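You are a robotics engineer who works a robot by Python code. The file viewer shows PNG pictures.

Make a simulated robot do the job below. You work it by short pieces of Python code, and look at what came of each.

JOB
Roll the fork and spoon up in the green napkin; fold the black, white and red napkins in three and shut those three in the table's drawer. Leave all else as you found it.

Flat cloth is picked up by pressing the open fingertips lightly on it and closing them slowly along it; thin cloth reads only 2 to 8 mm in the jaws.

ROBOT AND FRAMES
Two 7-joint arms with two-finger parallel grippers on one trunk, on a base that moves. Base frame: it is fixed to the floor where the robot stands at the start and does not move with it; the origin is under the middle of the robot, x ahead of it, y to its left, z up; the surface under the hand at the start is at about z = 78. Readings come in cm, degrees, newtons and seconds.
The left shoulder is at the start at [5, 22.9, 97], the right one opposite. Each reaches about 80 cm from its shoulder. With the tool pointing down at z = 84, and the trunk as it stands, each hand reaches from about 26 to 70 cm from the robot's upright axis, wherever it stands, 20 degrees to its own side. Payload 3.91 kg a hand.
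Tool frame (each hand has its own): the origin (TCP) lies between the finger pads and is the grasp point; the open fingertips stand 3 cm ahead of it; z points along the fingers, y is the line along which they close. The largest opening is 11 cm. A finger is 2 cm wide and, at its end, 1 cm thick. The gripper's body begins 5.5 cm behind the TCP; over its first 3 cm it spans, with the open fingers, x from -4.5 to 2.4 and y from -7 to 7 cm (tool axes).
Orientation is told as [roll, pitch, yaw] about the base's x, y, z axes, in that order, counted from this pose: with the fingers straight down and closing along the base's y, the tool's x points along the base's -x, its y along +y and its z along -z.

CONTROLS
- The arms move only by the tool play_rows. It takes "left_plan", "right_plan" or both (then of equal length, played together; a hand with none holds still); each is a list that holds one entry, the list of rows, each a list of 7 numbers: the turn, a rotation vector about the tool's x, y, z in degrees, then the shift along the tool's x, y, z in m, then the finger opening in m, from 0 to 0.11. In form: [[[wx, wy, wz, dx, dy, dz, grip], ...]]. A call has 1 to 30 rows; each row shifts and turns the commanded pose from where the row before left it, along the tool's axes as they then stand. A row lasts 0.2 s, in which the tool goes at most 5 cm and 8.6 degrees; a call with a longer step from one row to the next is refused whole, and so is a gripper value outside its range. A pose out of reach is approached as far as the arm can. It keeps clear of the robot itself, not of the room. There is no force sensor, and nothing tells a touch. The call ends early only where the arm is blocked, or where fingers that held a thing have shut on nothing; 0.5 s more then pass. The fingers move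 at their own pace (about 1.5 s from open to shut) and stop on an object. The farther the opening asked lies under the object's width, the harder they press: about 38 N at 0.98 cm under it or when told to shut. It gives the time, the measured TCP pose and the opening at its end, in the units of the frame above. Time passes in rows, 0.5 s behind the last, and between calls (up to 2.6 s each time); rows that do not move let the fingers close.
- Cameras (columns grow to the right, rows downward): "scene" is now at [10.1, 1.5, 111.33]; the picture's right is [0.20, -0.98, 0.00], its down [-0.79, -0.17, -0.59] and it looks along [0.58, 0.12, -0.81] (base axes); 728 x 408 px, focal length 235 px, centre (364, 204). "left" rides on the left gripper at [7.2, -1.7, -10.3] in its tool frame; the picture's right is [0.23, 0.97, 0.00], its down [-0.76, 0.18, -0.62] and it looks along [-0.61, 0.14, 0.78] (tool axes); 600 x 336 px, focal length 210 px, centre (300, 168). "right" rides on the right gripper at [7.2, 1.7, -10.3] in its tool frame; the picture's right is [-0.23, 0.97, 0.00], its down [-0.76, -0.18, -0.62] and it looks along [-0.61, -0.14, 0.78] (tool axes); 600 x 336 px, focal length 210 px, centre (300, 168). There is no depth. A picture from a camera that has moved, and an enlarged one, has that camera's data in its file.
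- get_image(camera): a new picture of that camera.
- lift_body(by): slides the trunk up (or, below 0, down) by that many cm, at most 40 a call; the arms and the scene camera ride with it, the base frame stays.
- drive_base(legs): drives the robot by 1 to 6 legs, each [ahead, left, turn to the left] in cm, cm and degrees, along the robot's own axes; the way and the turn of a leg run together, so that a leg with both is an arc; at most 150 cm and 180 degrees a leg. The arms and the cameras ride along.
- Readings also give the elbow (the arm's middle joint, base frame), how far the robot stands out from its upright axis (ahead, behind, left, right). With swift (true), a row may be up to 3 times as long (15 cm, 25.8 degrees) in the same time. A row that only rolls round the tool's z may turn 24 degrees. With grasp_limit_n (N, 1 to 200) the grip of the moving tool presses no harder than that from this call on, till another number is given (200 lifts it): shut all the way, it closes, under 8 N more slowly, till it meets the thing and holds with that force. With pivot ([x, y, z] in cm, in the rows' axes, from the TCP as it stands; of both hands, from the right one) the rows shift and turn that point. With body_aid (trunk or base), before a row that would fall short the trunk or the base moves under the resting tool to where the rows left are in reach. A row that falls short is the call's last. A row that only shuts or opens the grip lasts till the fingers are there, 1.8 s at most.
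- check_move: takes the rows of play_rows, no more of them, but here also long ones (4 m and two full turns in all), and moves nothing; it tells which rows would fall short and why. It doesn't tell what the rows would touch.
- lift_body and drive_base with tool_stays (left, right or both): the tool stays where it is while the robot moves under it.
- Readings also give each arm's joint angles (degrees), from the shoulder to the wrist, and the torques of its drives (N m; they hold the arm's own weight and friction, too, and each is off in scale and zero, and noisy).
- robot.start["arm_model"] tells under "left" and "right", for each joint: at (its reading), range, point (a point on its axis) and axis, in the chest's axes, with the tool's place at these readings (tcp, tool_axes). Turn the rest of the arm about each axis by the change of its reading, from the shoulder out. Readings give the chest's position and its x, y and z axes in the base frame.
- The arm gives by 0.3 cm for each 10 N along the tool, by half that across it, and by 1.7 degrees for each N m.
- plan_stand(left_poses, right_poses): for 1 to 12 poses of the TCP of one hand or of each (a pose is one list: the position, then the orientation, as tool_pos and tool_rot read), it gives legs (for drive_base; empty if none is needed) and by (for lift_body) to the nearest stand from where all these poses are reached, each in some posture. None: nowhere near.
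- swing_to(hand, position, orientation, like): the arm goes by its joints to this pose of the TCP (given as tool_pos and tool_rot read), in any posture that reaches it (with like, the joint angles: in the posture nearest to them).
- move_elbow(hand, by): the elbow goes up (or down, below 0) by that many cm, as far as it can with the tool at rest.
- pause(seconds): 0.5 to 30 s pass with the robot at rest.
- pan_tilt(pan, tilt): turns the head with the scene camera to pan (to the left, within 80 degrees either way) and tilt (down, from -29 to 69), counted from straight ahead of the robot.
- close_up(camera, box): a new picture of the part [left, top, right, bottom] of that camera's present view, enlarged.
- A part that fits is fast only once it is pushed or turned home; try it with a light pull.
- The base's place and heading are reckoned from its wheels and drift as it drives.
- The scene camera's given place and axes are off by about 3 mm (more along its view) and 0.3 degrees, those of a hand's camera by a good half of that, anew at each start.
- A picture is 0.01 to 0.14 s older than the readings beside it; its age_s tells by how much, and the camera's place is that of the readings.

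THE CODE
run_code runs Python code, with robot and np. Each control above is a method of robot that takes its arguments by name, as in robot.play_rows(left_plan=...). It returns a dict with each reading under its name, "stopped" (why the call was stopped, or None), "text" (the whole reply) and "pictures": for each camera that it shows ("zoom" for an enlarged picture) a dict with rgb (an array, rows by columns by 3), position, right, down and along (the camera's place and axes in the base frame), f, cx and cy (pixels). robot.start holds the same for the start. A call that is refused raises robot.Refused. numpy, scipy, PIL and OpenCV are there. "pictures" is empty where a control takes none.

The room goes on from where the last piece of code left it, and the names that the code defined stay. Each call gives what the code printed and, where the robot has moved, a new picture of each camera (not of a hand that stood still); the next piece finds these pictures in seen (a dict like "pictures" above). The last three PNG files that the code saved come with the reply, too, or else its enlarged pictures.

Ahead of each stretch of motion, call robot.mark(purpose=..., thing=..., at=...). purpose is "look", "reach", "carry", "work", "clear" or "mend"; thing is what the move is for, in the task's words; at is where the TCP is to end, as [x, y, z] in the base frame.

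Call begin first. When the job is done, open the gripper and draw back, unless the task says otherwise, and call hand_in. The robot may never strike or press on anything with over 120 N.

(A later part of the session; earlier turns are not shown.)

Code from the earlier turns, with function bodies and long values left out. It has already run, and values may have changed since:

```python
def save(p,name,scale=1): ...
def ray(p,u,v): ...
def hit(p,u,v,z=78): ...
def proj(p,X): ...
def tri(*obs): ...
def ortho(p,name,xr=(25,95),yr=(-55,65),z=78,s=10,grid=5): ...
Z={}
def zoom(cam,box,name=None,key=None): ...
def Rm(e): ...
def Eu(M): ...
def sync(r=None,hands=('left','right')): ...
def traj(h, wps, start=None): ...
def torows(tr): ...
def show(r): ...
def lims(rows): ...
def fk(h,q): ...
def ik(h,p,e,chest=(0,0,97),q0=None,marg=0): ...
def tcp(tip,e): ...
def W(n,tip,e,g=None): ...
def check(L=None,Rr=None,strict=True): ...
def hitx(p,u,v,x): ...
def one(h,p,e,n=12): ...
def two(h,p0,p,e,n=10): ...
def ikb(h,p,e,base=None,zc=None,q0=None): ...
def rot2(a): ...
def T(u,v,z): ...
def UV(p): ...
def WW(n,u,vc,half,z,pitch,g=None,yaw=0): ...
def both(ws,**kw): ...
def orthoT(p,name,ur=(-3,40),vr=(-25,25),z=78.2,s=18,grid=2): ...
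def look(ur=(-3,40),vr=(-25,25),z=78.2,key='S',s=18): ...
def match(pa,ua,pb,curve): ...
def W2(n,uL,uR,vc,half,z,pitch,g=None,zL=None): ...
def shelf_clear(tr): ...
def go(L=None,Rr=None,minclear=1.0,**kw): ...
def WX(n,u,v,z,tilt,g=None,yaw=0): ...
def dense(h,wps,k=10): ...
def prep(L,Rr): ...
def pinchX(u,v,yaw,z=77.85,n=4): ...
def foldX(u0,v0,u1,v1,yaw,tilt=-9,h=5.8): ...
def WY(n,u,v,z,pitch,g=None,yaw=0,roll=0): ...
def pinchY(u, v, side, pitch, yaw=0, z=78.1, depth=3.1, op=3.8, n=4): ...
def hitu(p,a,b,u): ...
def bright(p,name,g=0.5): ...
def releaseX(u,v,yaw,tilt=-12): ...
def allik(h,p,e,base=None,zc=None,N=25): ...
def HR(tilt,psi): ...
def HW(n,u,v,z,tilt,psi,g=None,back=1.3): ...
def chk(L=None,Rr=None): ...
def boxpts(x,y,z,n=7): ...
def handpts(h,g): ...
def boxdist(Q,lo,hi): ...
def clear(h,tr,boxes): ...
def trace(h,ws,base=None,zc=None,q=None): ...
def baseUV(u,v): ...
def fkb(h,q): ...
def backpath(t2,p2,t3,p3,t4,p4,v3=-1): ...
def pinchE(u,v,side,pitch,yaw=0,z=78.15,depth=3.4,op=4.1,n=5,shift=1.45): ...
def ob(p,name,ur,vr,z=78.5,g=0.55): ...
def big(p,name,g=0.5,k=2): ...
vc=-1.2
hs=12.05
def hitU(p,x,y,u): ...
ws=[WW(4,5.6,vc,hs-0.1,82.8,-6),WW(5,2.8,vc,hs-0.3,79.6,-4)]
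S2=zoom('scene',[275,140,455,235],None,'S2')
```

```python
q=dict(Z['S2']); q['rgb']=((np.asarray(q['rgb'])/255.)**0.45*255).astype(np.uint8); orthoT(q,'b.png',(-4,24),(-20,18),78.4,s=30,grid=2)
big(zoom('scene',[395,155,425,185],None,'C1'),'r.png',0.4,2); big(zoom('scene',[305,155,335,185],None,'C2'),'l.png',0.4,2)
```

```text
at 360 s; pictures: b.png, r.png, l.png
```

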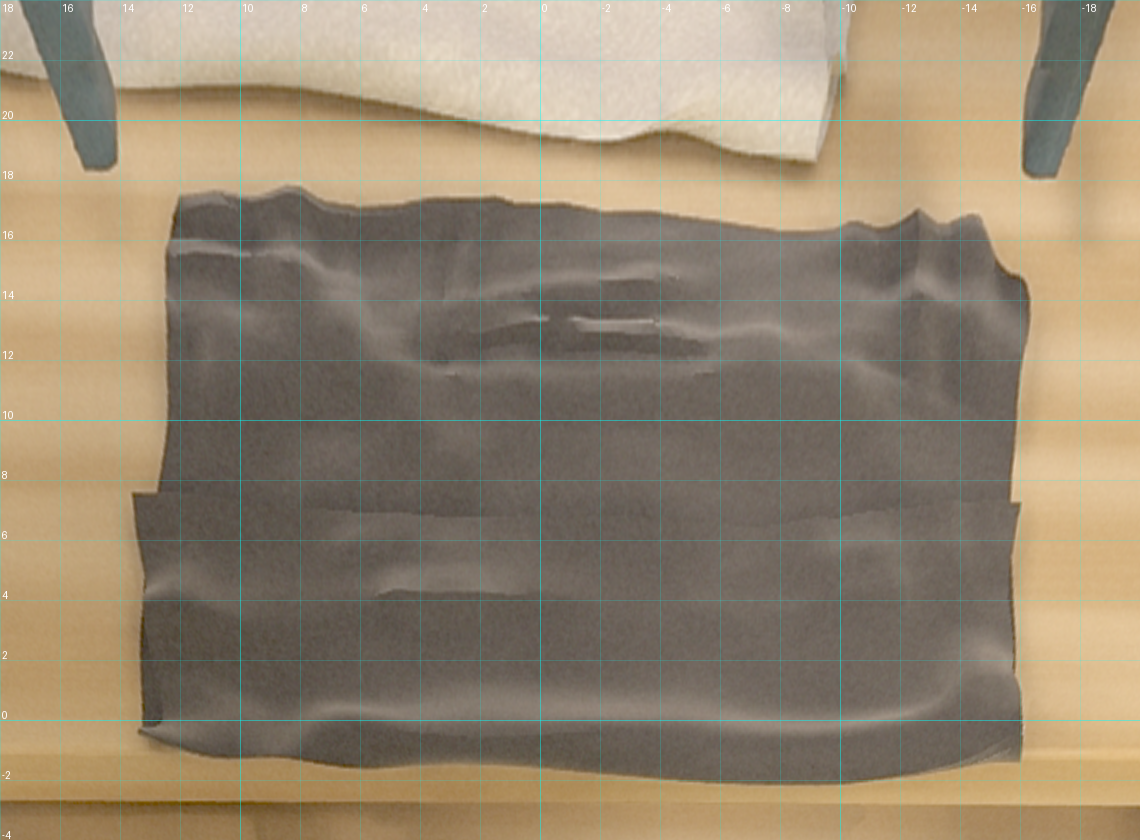

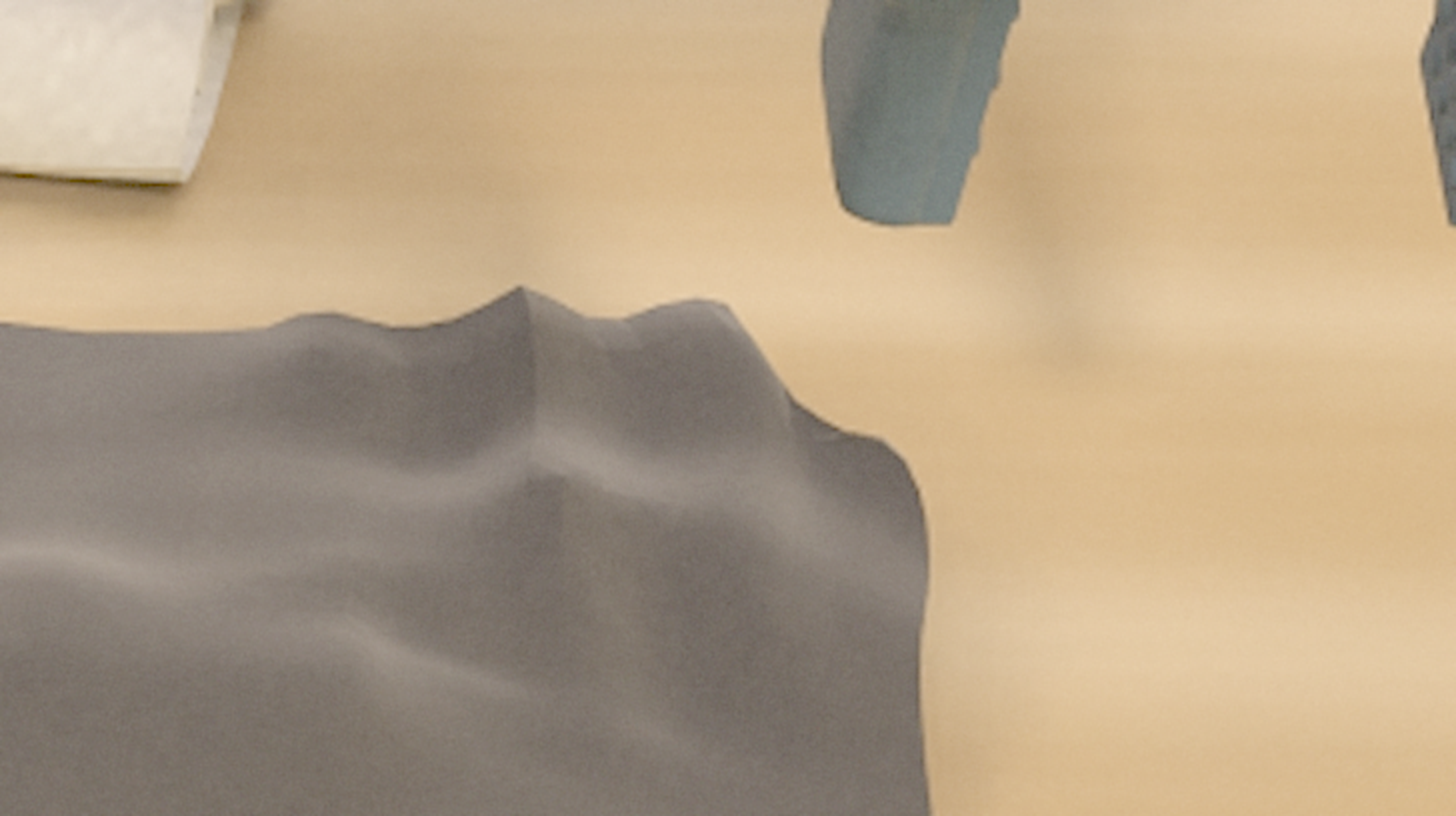

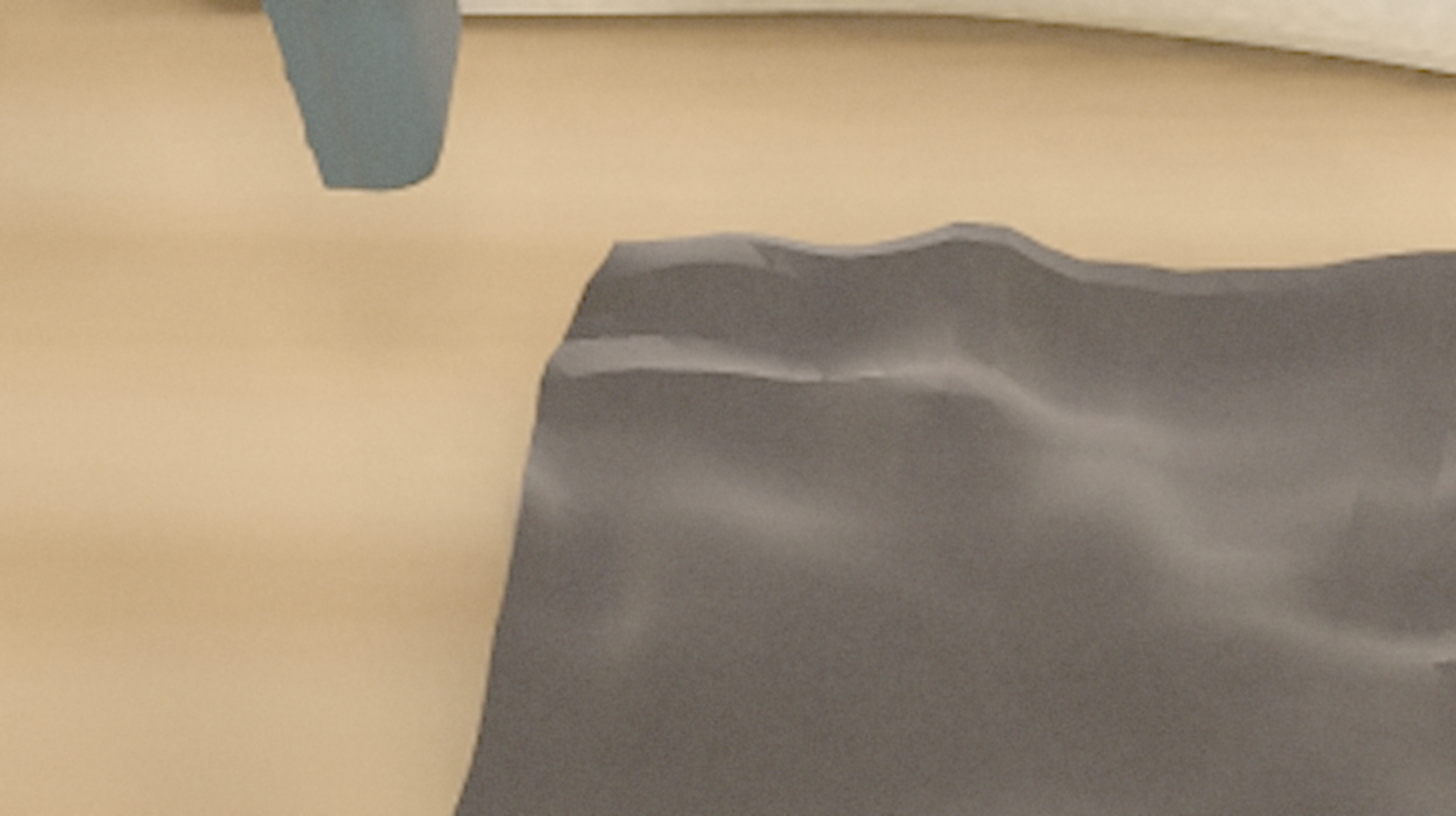

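```python
robot.mark(purpose='mend',thing='black napkin',at=list(T(15.7,9.2,81)))
go([WX(11,15.8,9.3,82.5,0,3.7,2)],[WX(11,15.0,-12.4,82.5,0,3.7,2)])
pl=zoom('left',[200,30,400,190],None,'L'); pr=zoom('right',[200,30,400,190],None,'R')
ob(pl,'l.png',(6,21),(5,17),78.4,0.45); ob(pr,'r.png',(6,21),(-19,-7),78.4,0.45); big(pr,'a.png',0.45)
```

```text
t 362.6 stopped None
  left [52.03, 16.67, 85.46] [-0.1, 0.1, -85.7] w 3.8 | cmd [52.01 16.73 85.5 ] [  0.    0.  -85.7] | q [91.5, 14.8, -104.1, 57.1, 98.7, -79.4, -47.2]
  right [52.1, -5.05, 85.43] [-0.2, 0.1, -85.8] w 3.83 | cmd [52.09 -4.99 85.5 ] [  0.    0.  -85.7] | q [84.3, 17.1, -89.4, 60.9, -94.1, 86.5, -47.5]
at 363 s; pictures: scene, right, left, l.png, r.png, a.png
```

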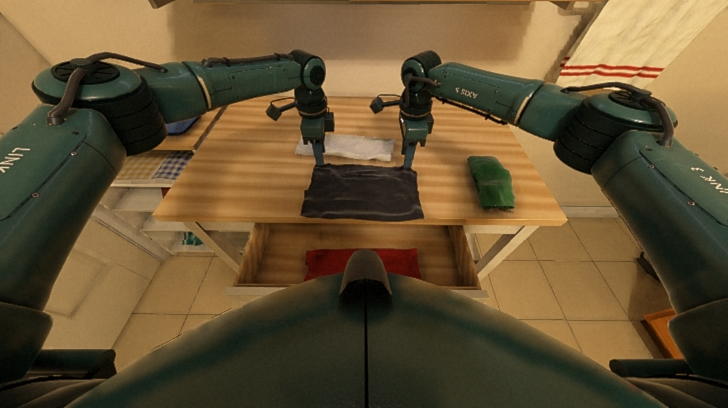

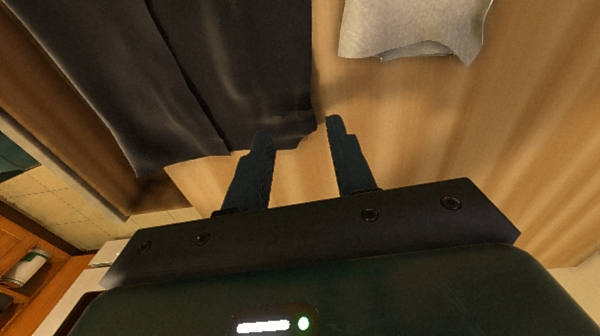

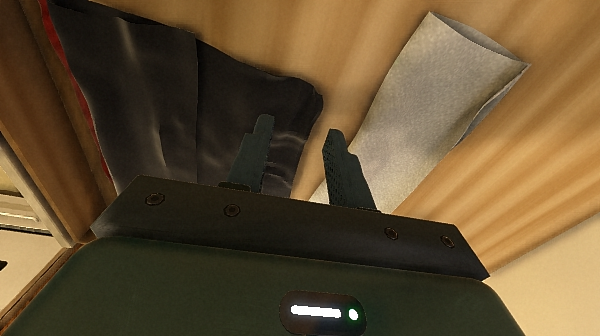

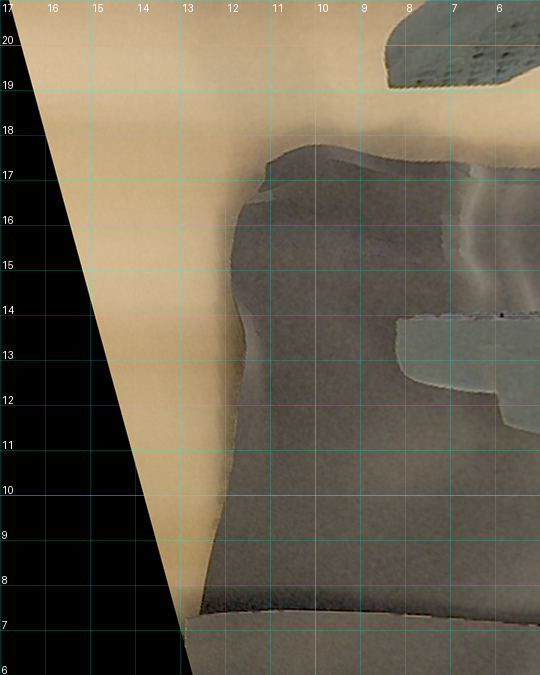

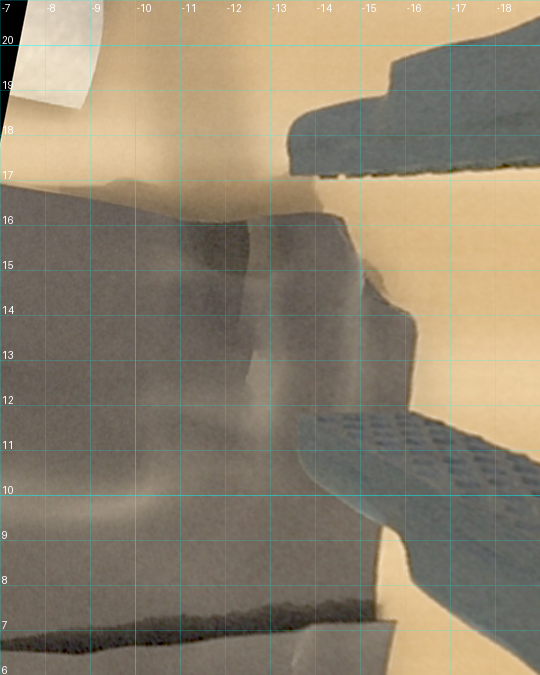

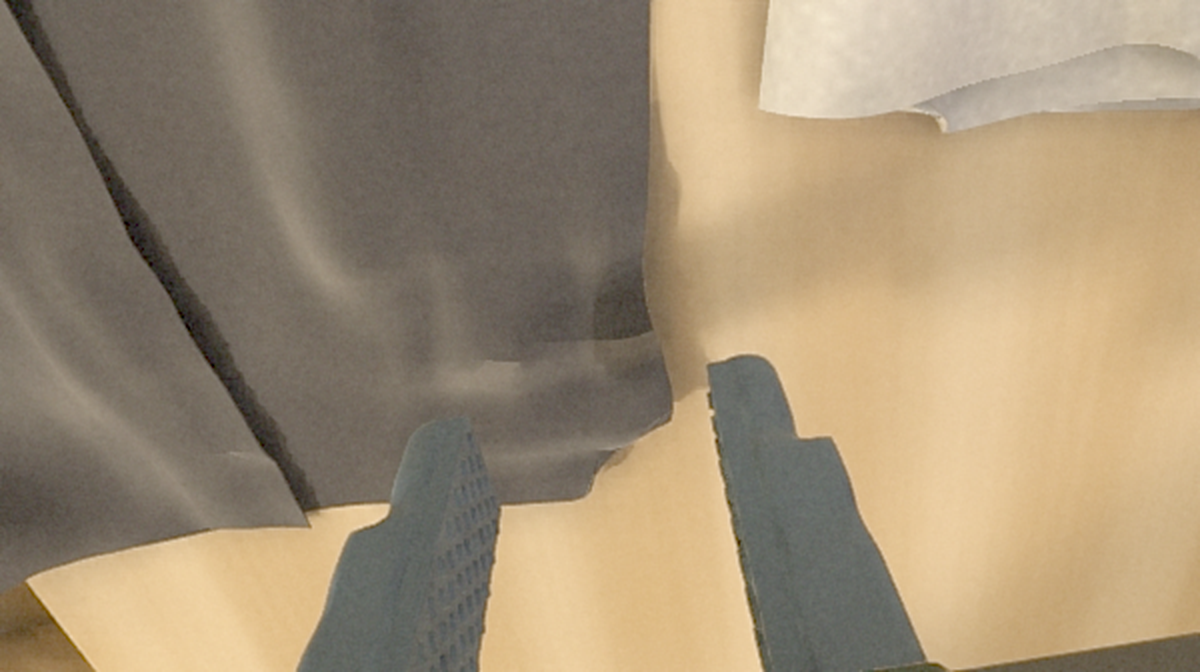

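```python
def pinchXf(u,v,yaw,z=77.85,n=4): return [WX(n,u-1.2,v,z,-0.3,3.7,yaw),(1,None,None,None),WX(7,u-1.5,v,z,0,0,yaw),(1,None,None,None)]
robot.mark(purpose='mend',thing='black napkin',at=list(T(16,8.7,80.85)))
go(pinchXf(17.5,8.5,2),pinchXf(16.3,-11.2,2),grasp_limit_n=30)
pl=zoom('left',[160,20,420,190],None,'L'); pr=zoom('right',[160,20,420,190],None,'R'); big(pl,'l.png',0.45);big(pr,'r.png',0.45)
q=zoom('scene',[275,140,455,235],None,'S2'); q=dict(q); q['rgb']=((np.asarray(q['rgb'])/255.)**0.45*255).astype(np.uint8); orthoT(q,'b.png',(-4,24),(-20,18),78.4,s=24,grid=2)
```

```text
t 366.5 stopped None
  left [52.25, 15.77, 81.35] [0.0, 0.1, -86.0] w 0.2 | cmd [52.25 15.94 80.85] [  0.    0.  -85.7] | q [87.3, 11.6, -105.9, 52.4, 98.0, -75.5, -48.6]
  right [51.78, -3.81, 81.21] [0.1, 0.1, -85.6] w 0.2 | cmd [51.84 -3.8  80.85] [  0.    0.  -85.7] | q [80.3, 14.6, -91.0, 58.3, -96.2, 82.1, -47.4]
at 367 s; pictures: scene, right, left, l.png, r.png, b.png
```

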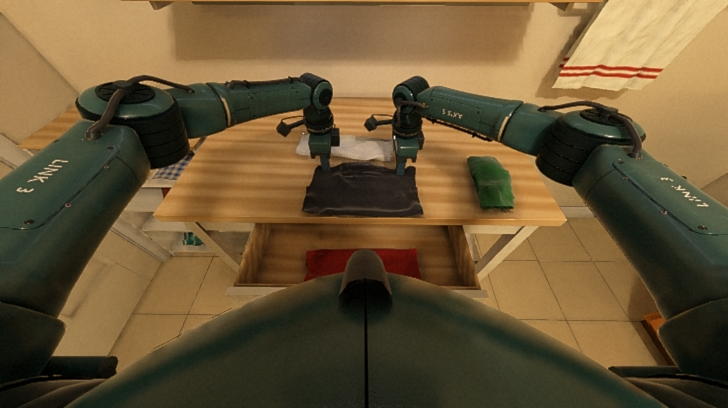

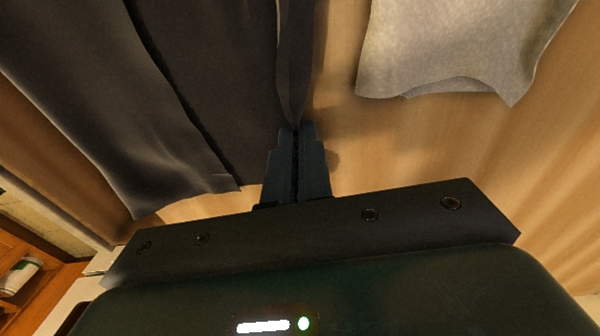

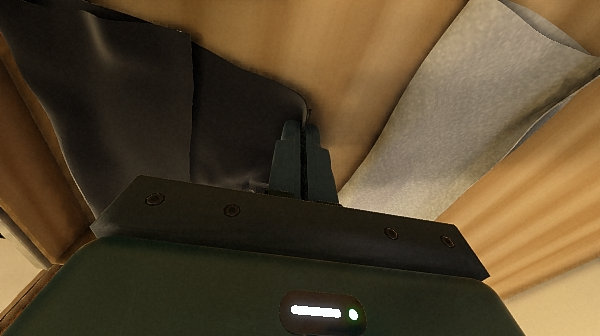

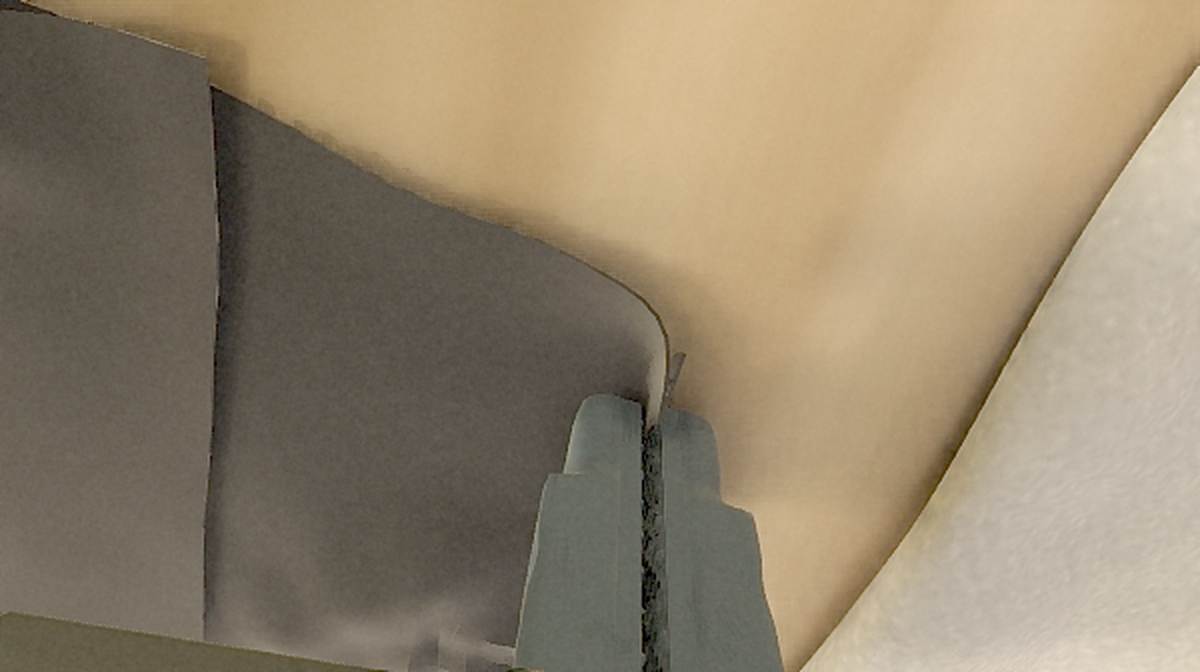

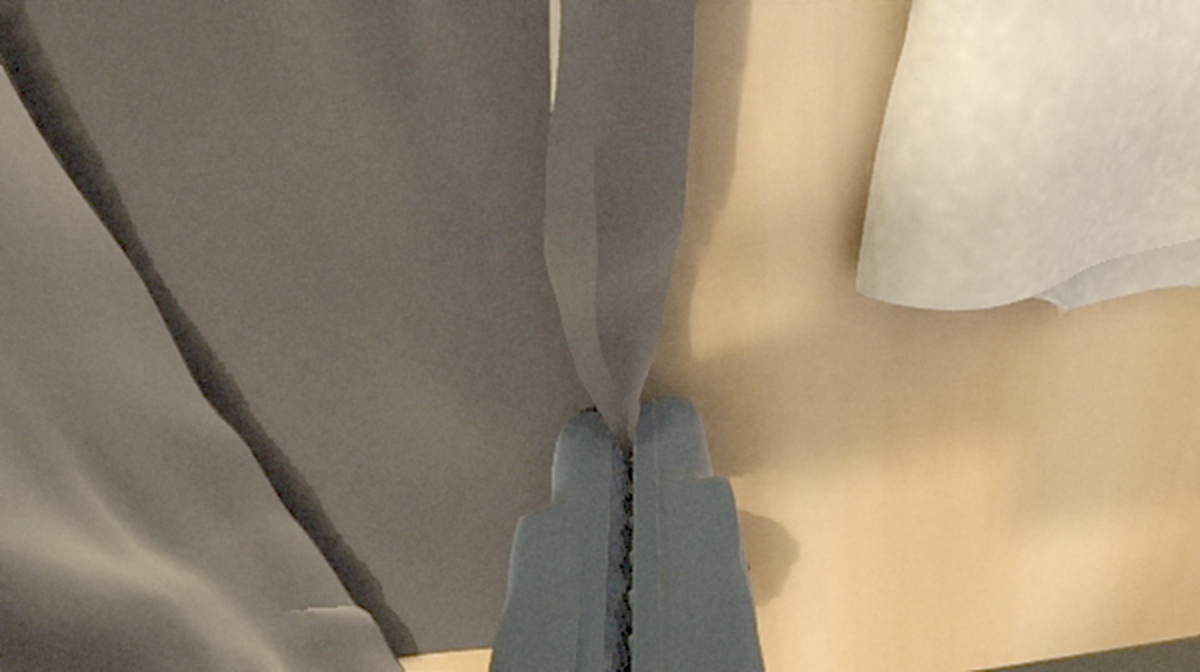

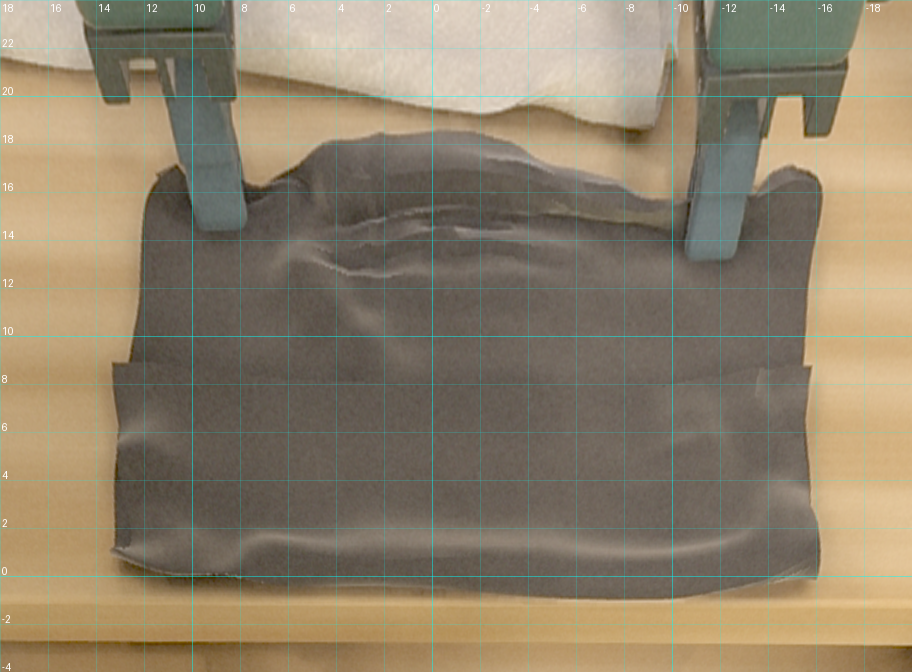

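```python
u1L,u1R=3.6,3.2
robot.mark(purpose='mend',thing='black napkin',at=list(T(u1L,8.5,83)))
go(foldX(16.0,8.5,u1L,8.6,2,12,5.7),foldX(14.8,-11.2,u1R,-11.3,2,12,5.4))
def lookB(ur=(-4,24),vr=(-20,18),g=0.45,s=24,z=78.4):
    sc=robot.get_image(camera='scene')['pictures']['scene']
    uv=proj(sc,np.array([T(u,v,z) for u in ur for v in vr])); lo=np.clip(uv.min(0),0,[727,407]);hi=np.clip(uv.max(0),1,[728,408])
    p=zoom('scene',[lo[0],lo[1],hi[0],hi[1]],None,'S2'); q=dict(p); q['rgb']=((np.asarray(q['rgb'])/255.)**g*255).astype(np.uint8); orthoT(q,'b.png',ur,vr,z,s=s,grid=2)
pl=zoom('left',[160,20,420,190],None,'L'); pr=zoom('right',[160,20,420,190],None,'R'); big(pl,'l.png',0.45);big(pr,'r.png',0.45); lookB()
```

```text
t 369.8 stopped None
  left [39.31, 15.42, 82.96] [11.8, 0.0, -85.7] w 0.17 | cmd [39.23 15.49 82.93] [ 12.    0.  -85.7] | q [96.1, 30.0, -112.3, 105.4, 77.8, -67.6, -9.8]
  right [39.58, -4.47, 82.91] [12.0, -0.1, -85.7] w 0.2 | cmd [39.63 -4.41 82.93] [ 12.    0.  -85.7] | q [81.1, 32.6, -94.3, 106.7, -111.6, 80.3, -14.8]
at 370 s; pictures: scene, right, left, l.png, r.png, b.png
```

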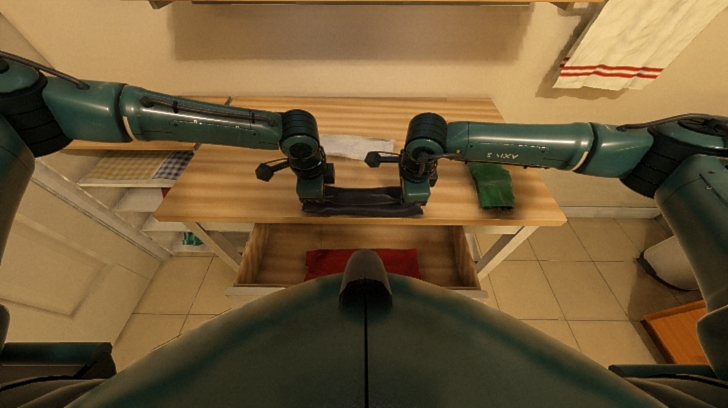

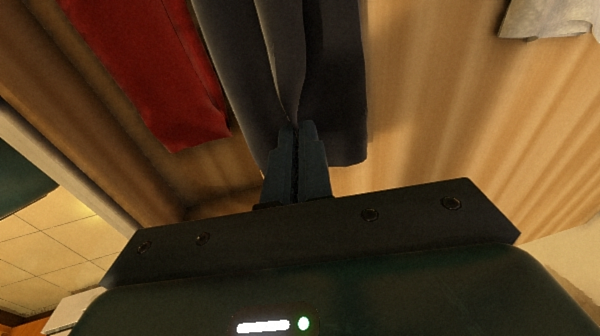

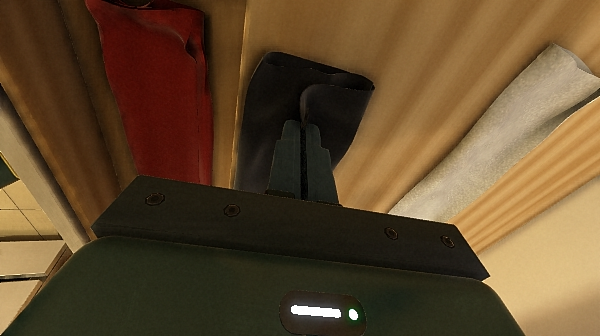

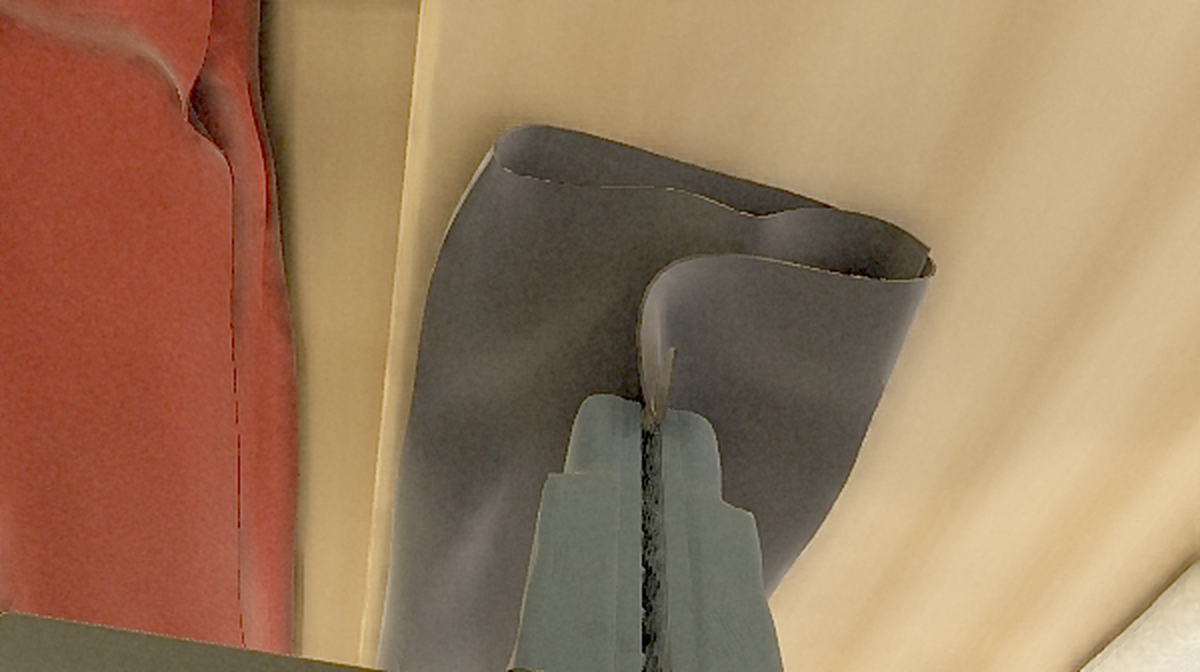

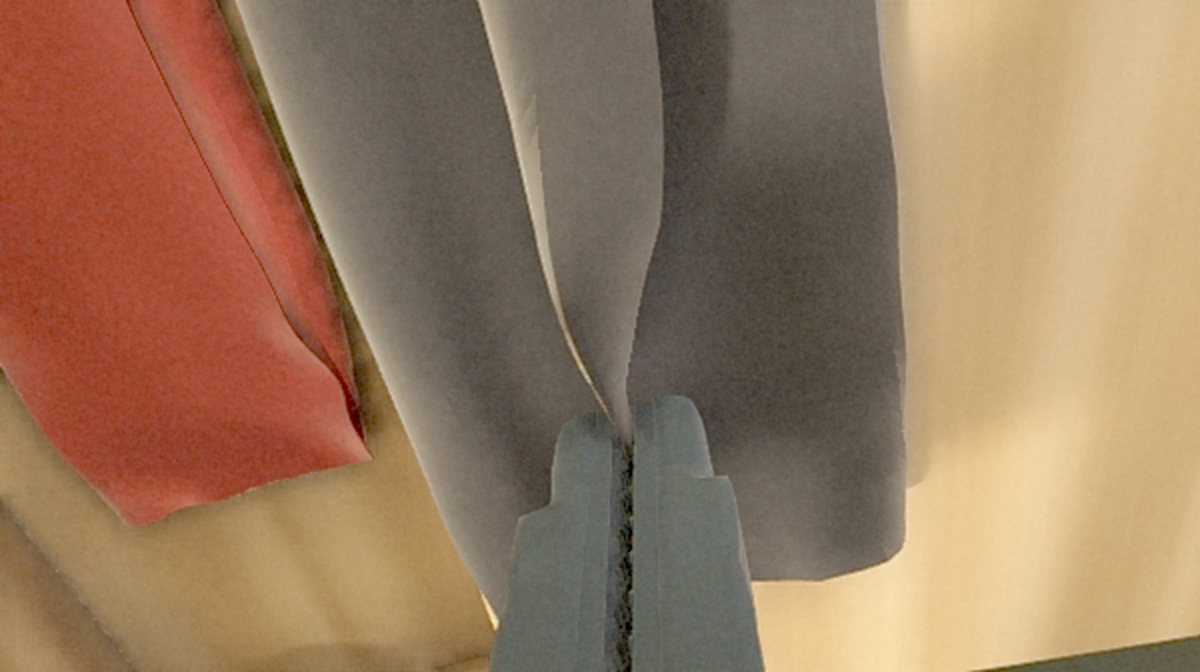

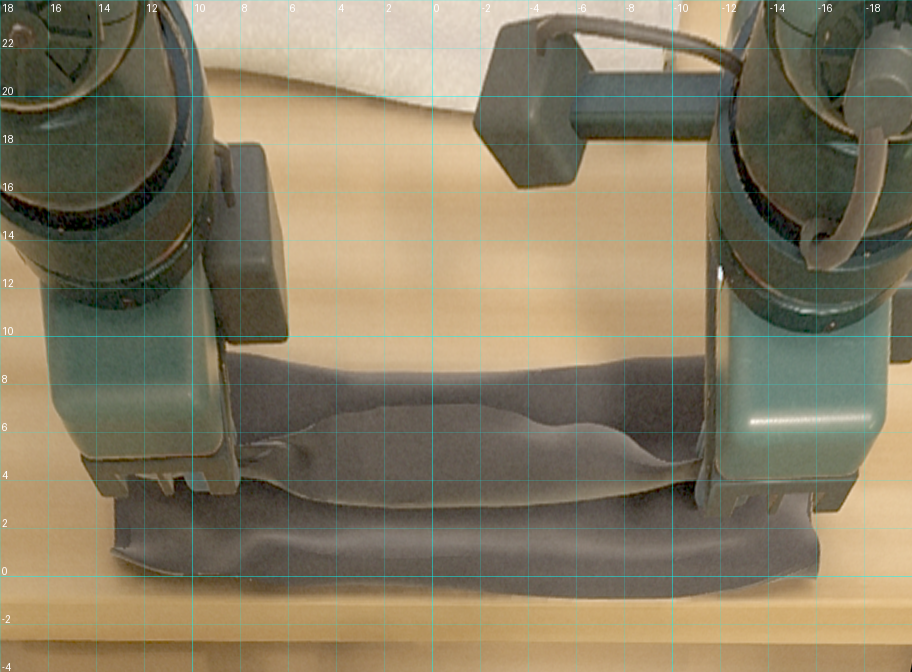

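```python
def releaseXf(u,v,yaw): return [WX(1,u-0.1,v,79.8,12,None,yaw),WX(3,u-1.2,v,79.9,9,2.6,yaw),WX(3,u-3.4,v,80.2,4,3.0,yaw),WX(4,u-2.6,v,83.5,5,4.0,yaw)]
robot.mark(purpose='mend',thing='black napkin',at=list(T(1,8.5,86.5)))
go(releaseXf(u1L,8.6,2),releaseXf(u1R,-11.3,2))
pl=zoom('left',[160,20,420,190],None,'L'); pr=zoom('right',[160,20,420,190],None,'R'); big(pl,'l.png',0.45);big(pr,'r.png',0.45); lookB()
```

```text
t 373.3 stopped None
  left [37.01, 15.32, 86.6] [4.9, 0.2, -85.9] w 4.09 | cmd [36.99 15.41 86.49] [  5.    0.  -85.7] | q [98.7, 31.6, -108.0, 106.9, 88.4, -74.1, -13.6]
  right [37.39, -4.62, 86.52] [5.2, 0.2, -85.6] w 4.06 | cmd [37.39 -4.49 86.49] [  5.    0.  -85.7] | q [83.9, 33.1, -90.5, 108.0, -100.9, 86.3, -16.2]
at 373 s; pictures: scene, right, left, l.png, r.png, b.png
```

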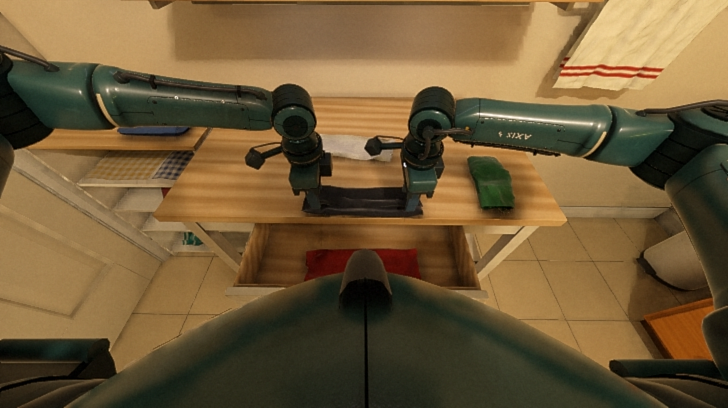

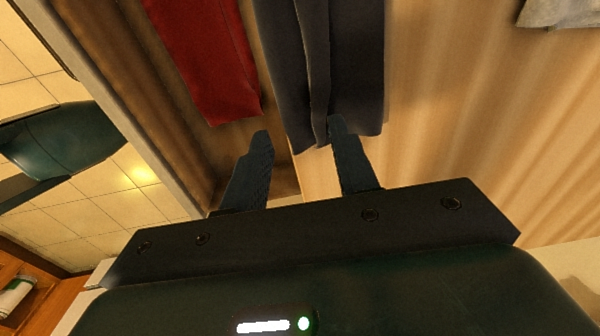

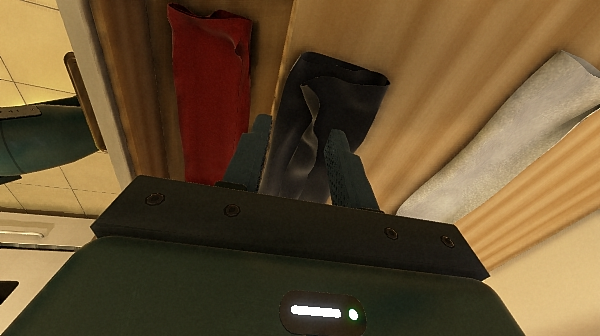

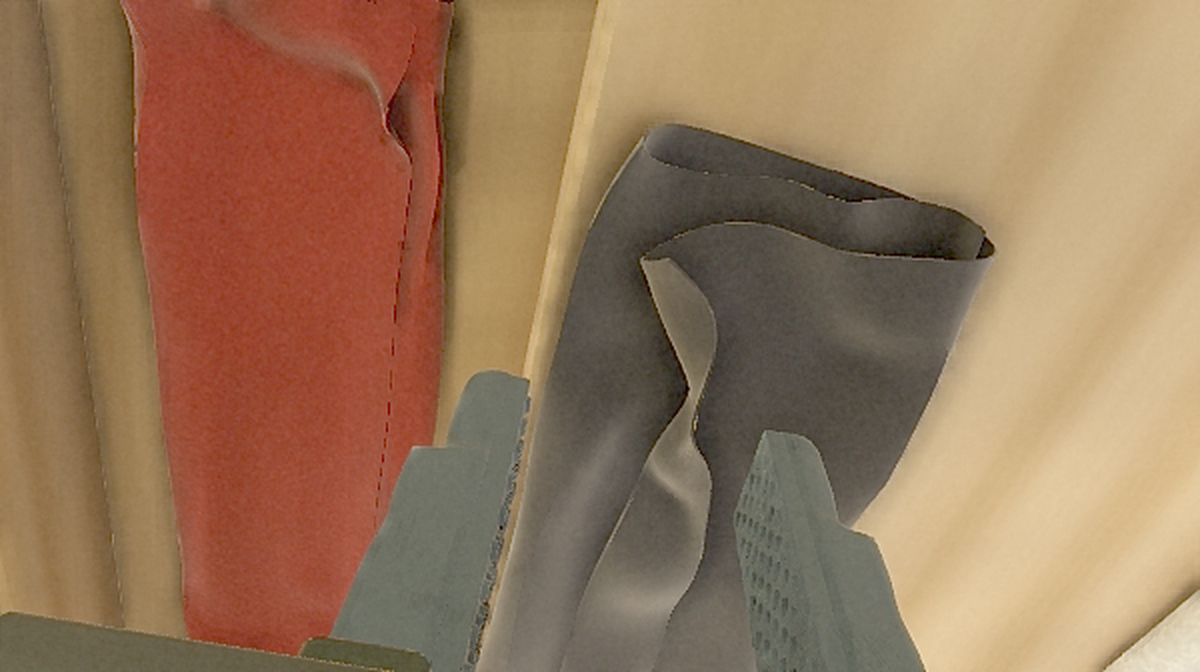

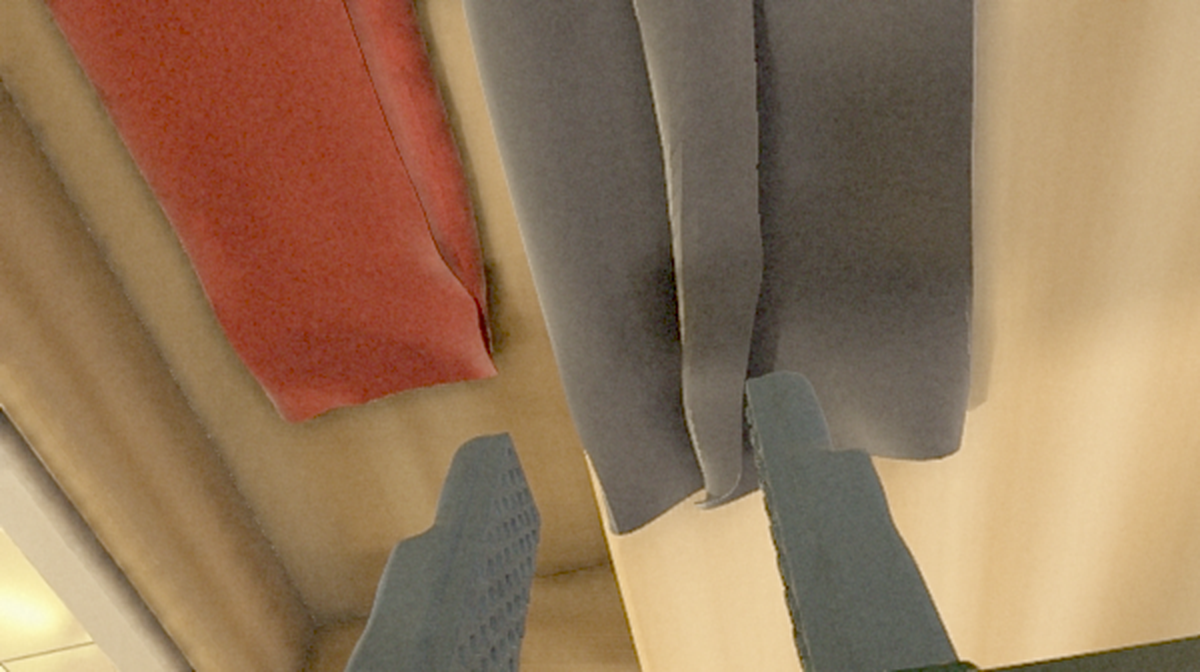

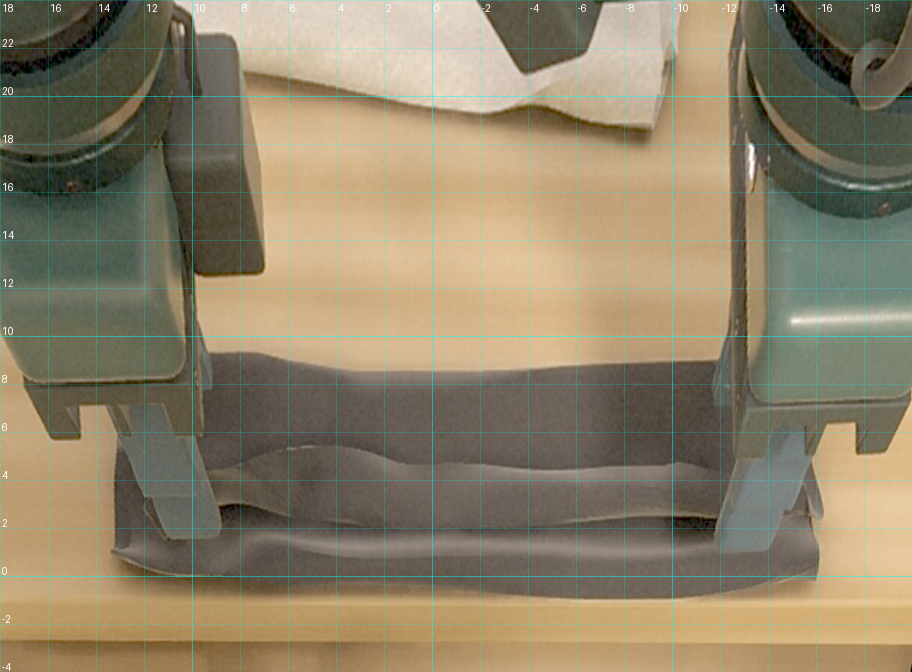

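```python
big(zoom('scene',[298,180,368,220],None,'C1'),'a.png',0.4,2); big(zoom('scene',[360,180,430,220],None,'C2'),'b.png',0.4,2)
big(zoom('left',[240,40,400,210],None,'L'),'l.png',0.4,2)
```

```text
at 373 s; pictures: a.png, b.png, l.png
```

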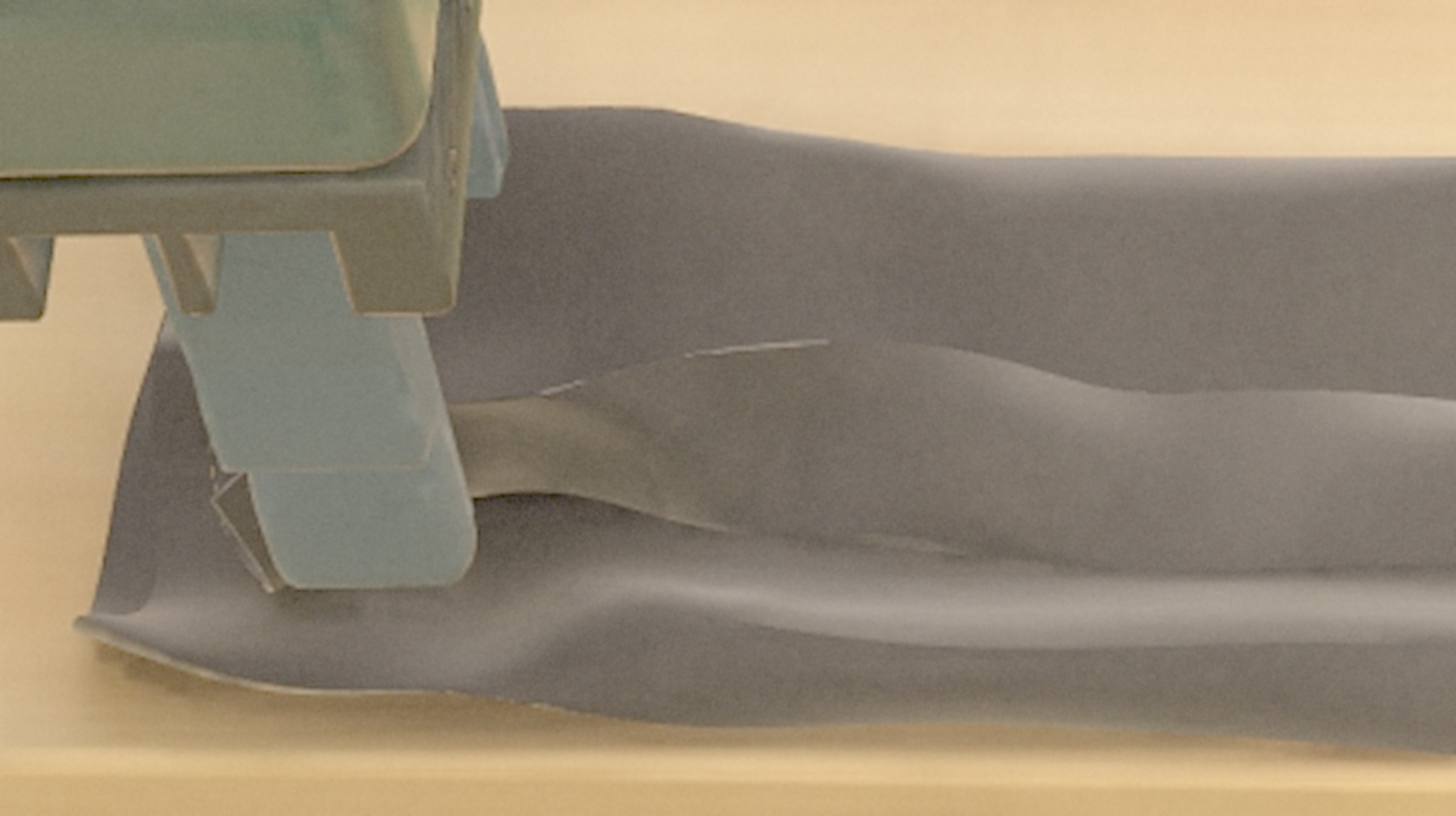

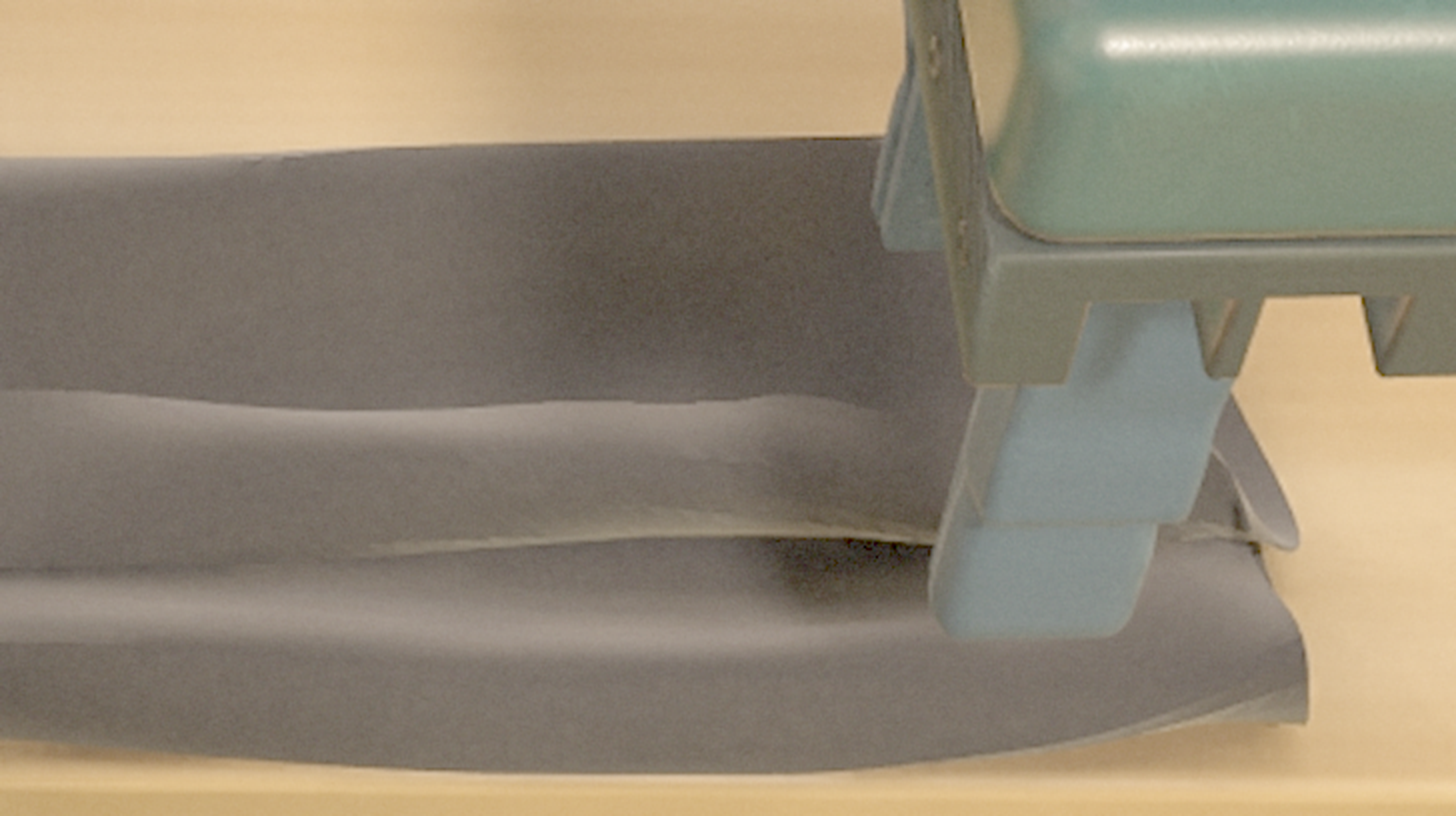

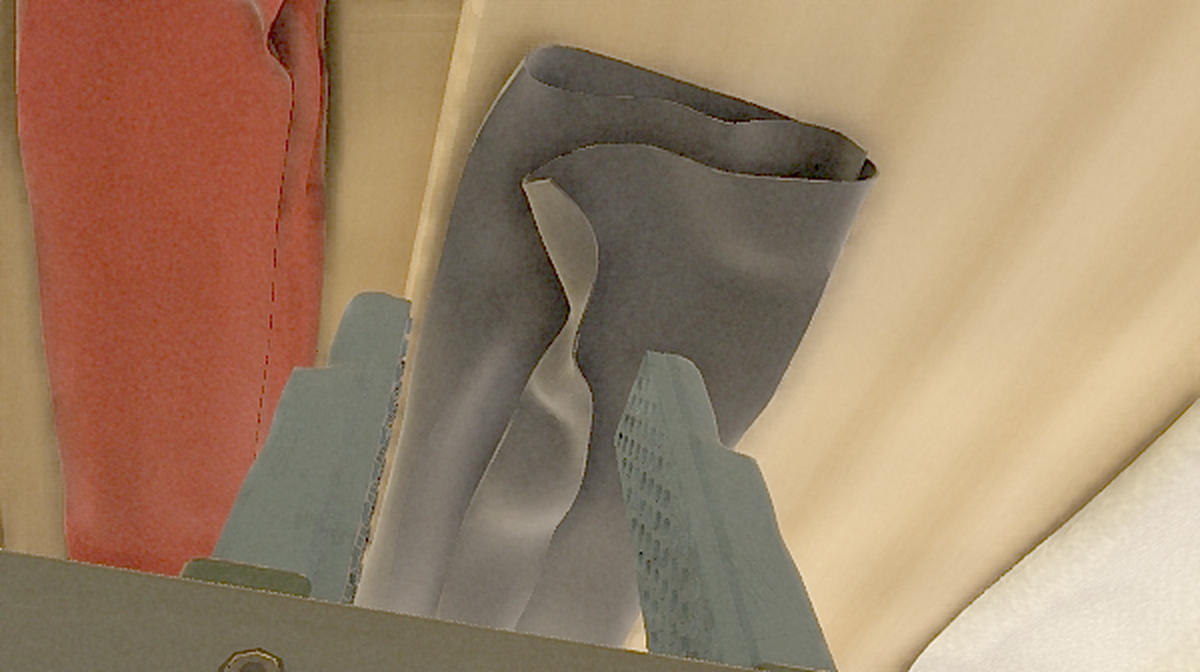

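```python
L_=Z['L'];C1=Z['C1'];C2=Z['C2'];R_=Z['R']
def curve3(pa,ptsa,pb,ptsb,zs=np.arange(78,82,0.05)):
    # for each point of a, the z at which its ray meets the polyline b
    out=[]
    B=np.array(ptsb,float)/2
    for x,y in ptsa:
        best=None
        for z in zs:
            P=hit(pa,x/2,y/2,z); q=proj(pb,P[None])[0]
            d=min(np.linalg.norm(q-(a+(b-a)*np.clip((q-a)@(b-a)/((b-a)@(b-a)),0,1))) for a,b in zip(B[:-1],B[1:]))
            if best is None or d<best[0]: best=(d,P)
        out.append(np.r_[UV(best[1]),round(best[0],1)])
    return np.array(out)
edgeS1=[(450,405),(540,395),(690,355),(830,342),(960,350),(1140,392),(1300,390),(1450,395)]
edgeL=[(550,180),(590,225),(598,270),(578,335),(578,360),(593,405),(582,480),(555,530),(522,615)]
print('hem edge L');print(curve3(C1,edgeS1,L_,edgeL))
creS1=[(475,497),(550,493),(720,528),(900,548),(1100,570),(1400,570)]
creL=[(523,185),(545,260),(570,310),(530,380),(490,460),(460,530),(435,615)]
print('crease L');print(curve3(C1,creS1,L_,creL))
edgeS2=[(100,393),(330,410),(600,402),(790,396),(900,412)]
edgeR=[(752,0),(756,120),(762,270),(748,380),(742,480)]
print('hem edge R');print(curve3(C2,edgeS2,R_,edgeR))
creS2=[(420,550),(600,538),(760,536),(930,545)]
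creR=[(633,0),(660,110),(678,250),(685,400),(703,490)]
print('crease R');print(curve3(C2,creS2,R_,creR))
print('near fold R');print(curve3(C2,[(300,765),(700,773),(1000,757)],R_,[(465,0),(520,240),(570,420),(612,530)]))
print('far fold R');print(curve3(C2,[(300,152),(600,142),(850,137)],R_,[(975,0),(972,200),(968,400)]))
```

```text
hem edge L
[[ 2.9  8.9 80.2  0. ]
 [ 2.9  7.8 80.4  0.3]
 [ 3.8  6.2 80.   0.4]
 [ 4.3  4.6 79.7  0.3]
 [ 4.7  3.1 79.2  0.1]
 [ 5.   0.9 78.   0.1]
 [ 4.8 -1.1 78.3  0.1]
 [ 4.8 -2.9 78.2  0.1]]
crease L
[[ 2.3  8.7 79.3  0.4]
 [ 2.8  7.9 78.6  0.4]
 [ 2.8  6.  78.   1.4]
 [ 2.5  3.8 78.   0.1]
 [ 2.2  1.3 78.   0.1]
 [ 2.  -2.3 78.3  0.2]]
hem edge R
[[  4.9  -1.9  78.1 138.8]
 [  4.2  -4.7  78.6  26.9]
 [  4.1  -7.9  79.    0. ]
 [  3.8 -10.2  79.4   0.3]
 [  3.5 -11.4  79.5   0.1]]
crease R
[[  2.3  -5.7  78.4   0.4]
 [  2.3  -7.9  78.6   0.1]
 [  2.2  -9.8  78.8   0.2]
 [  2.  -11.7  78.9   0.2]]
near fold R
[[ -0.8  -4.2  78.3   8. ]
 [ -1.   -8.9  78.4   0. ]
 [ -0.9 -12.3  78.7   0. ]]
far fold R
[[  7.7  -4.3  79.4  65.2]
 [  8.5  -8.2  78.8   0.1]
 [  8.6 -11.4  78.8   0.2]]
at 373 s; pictures: none, as the robot has not moved
```

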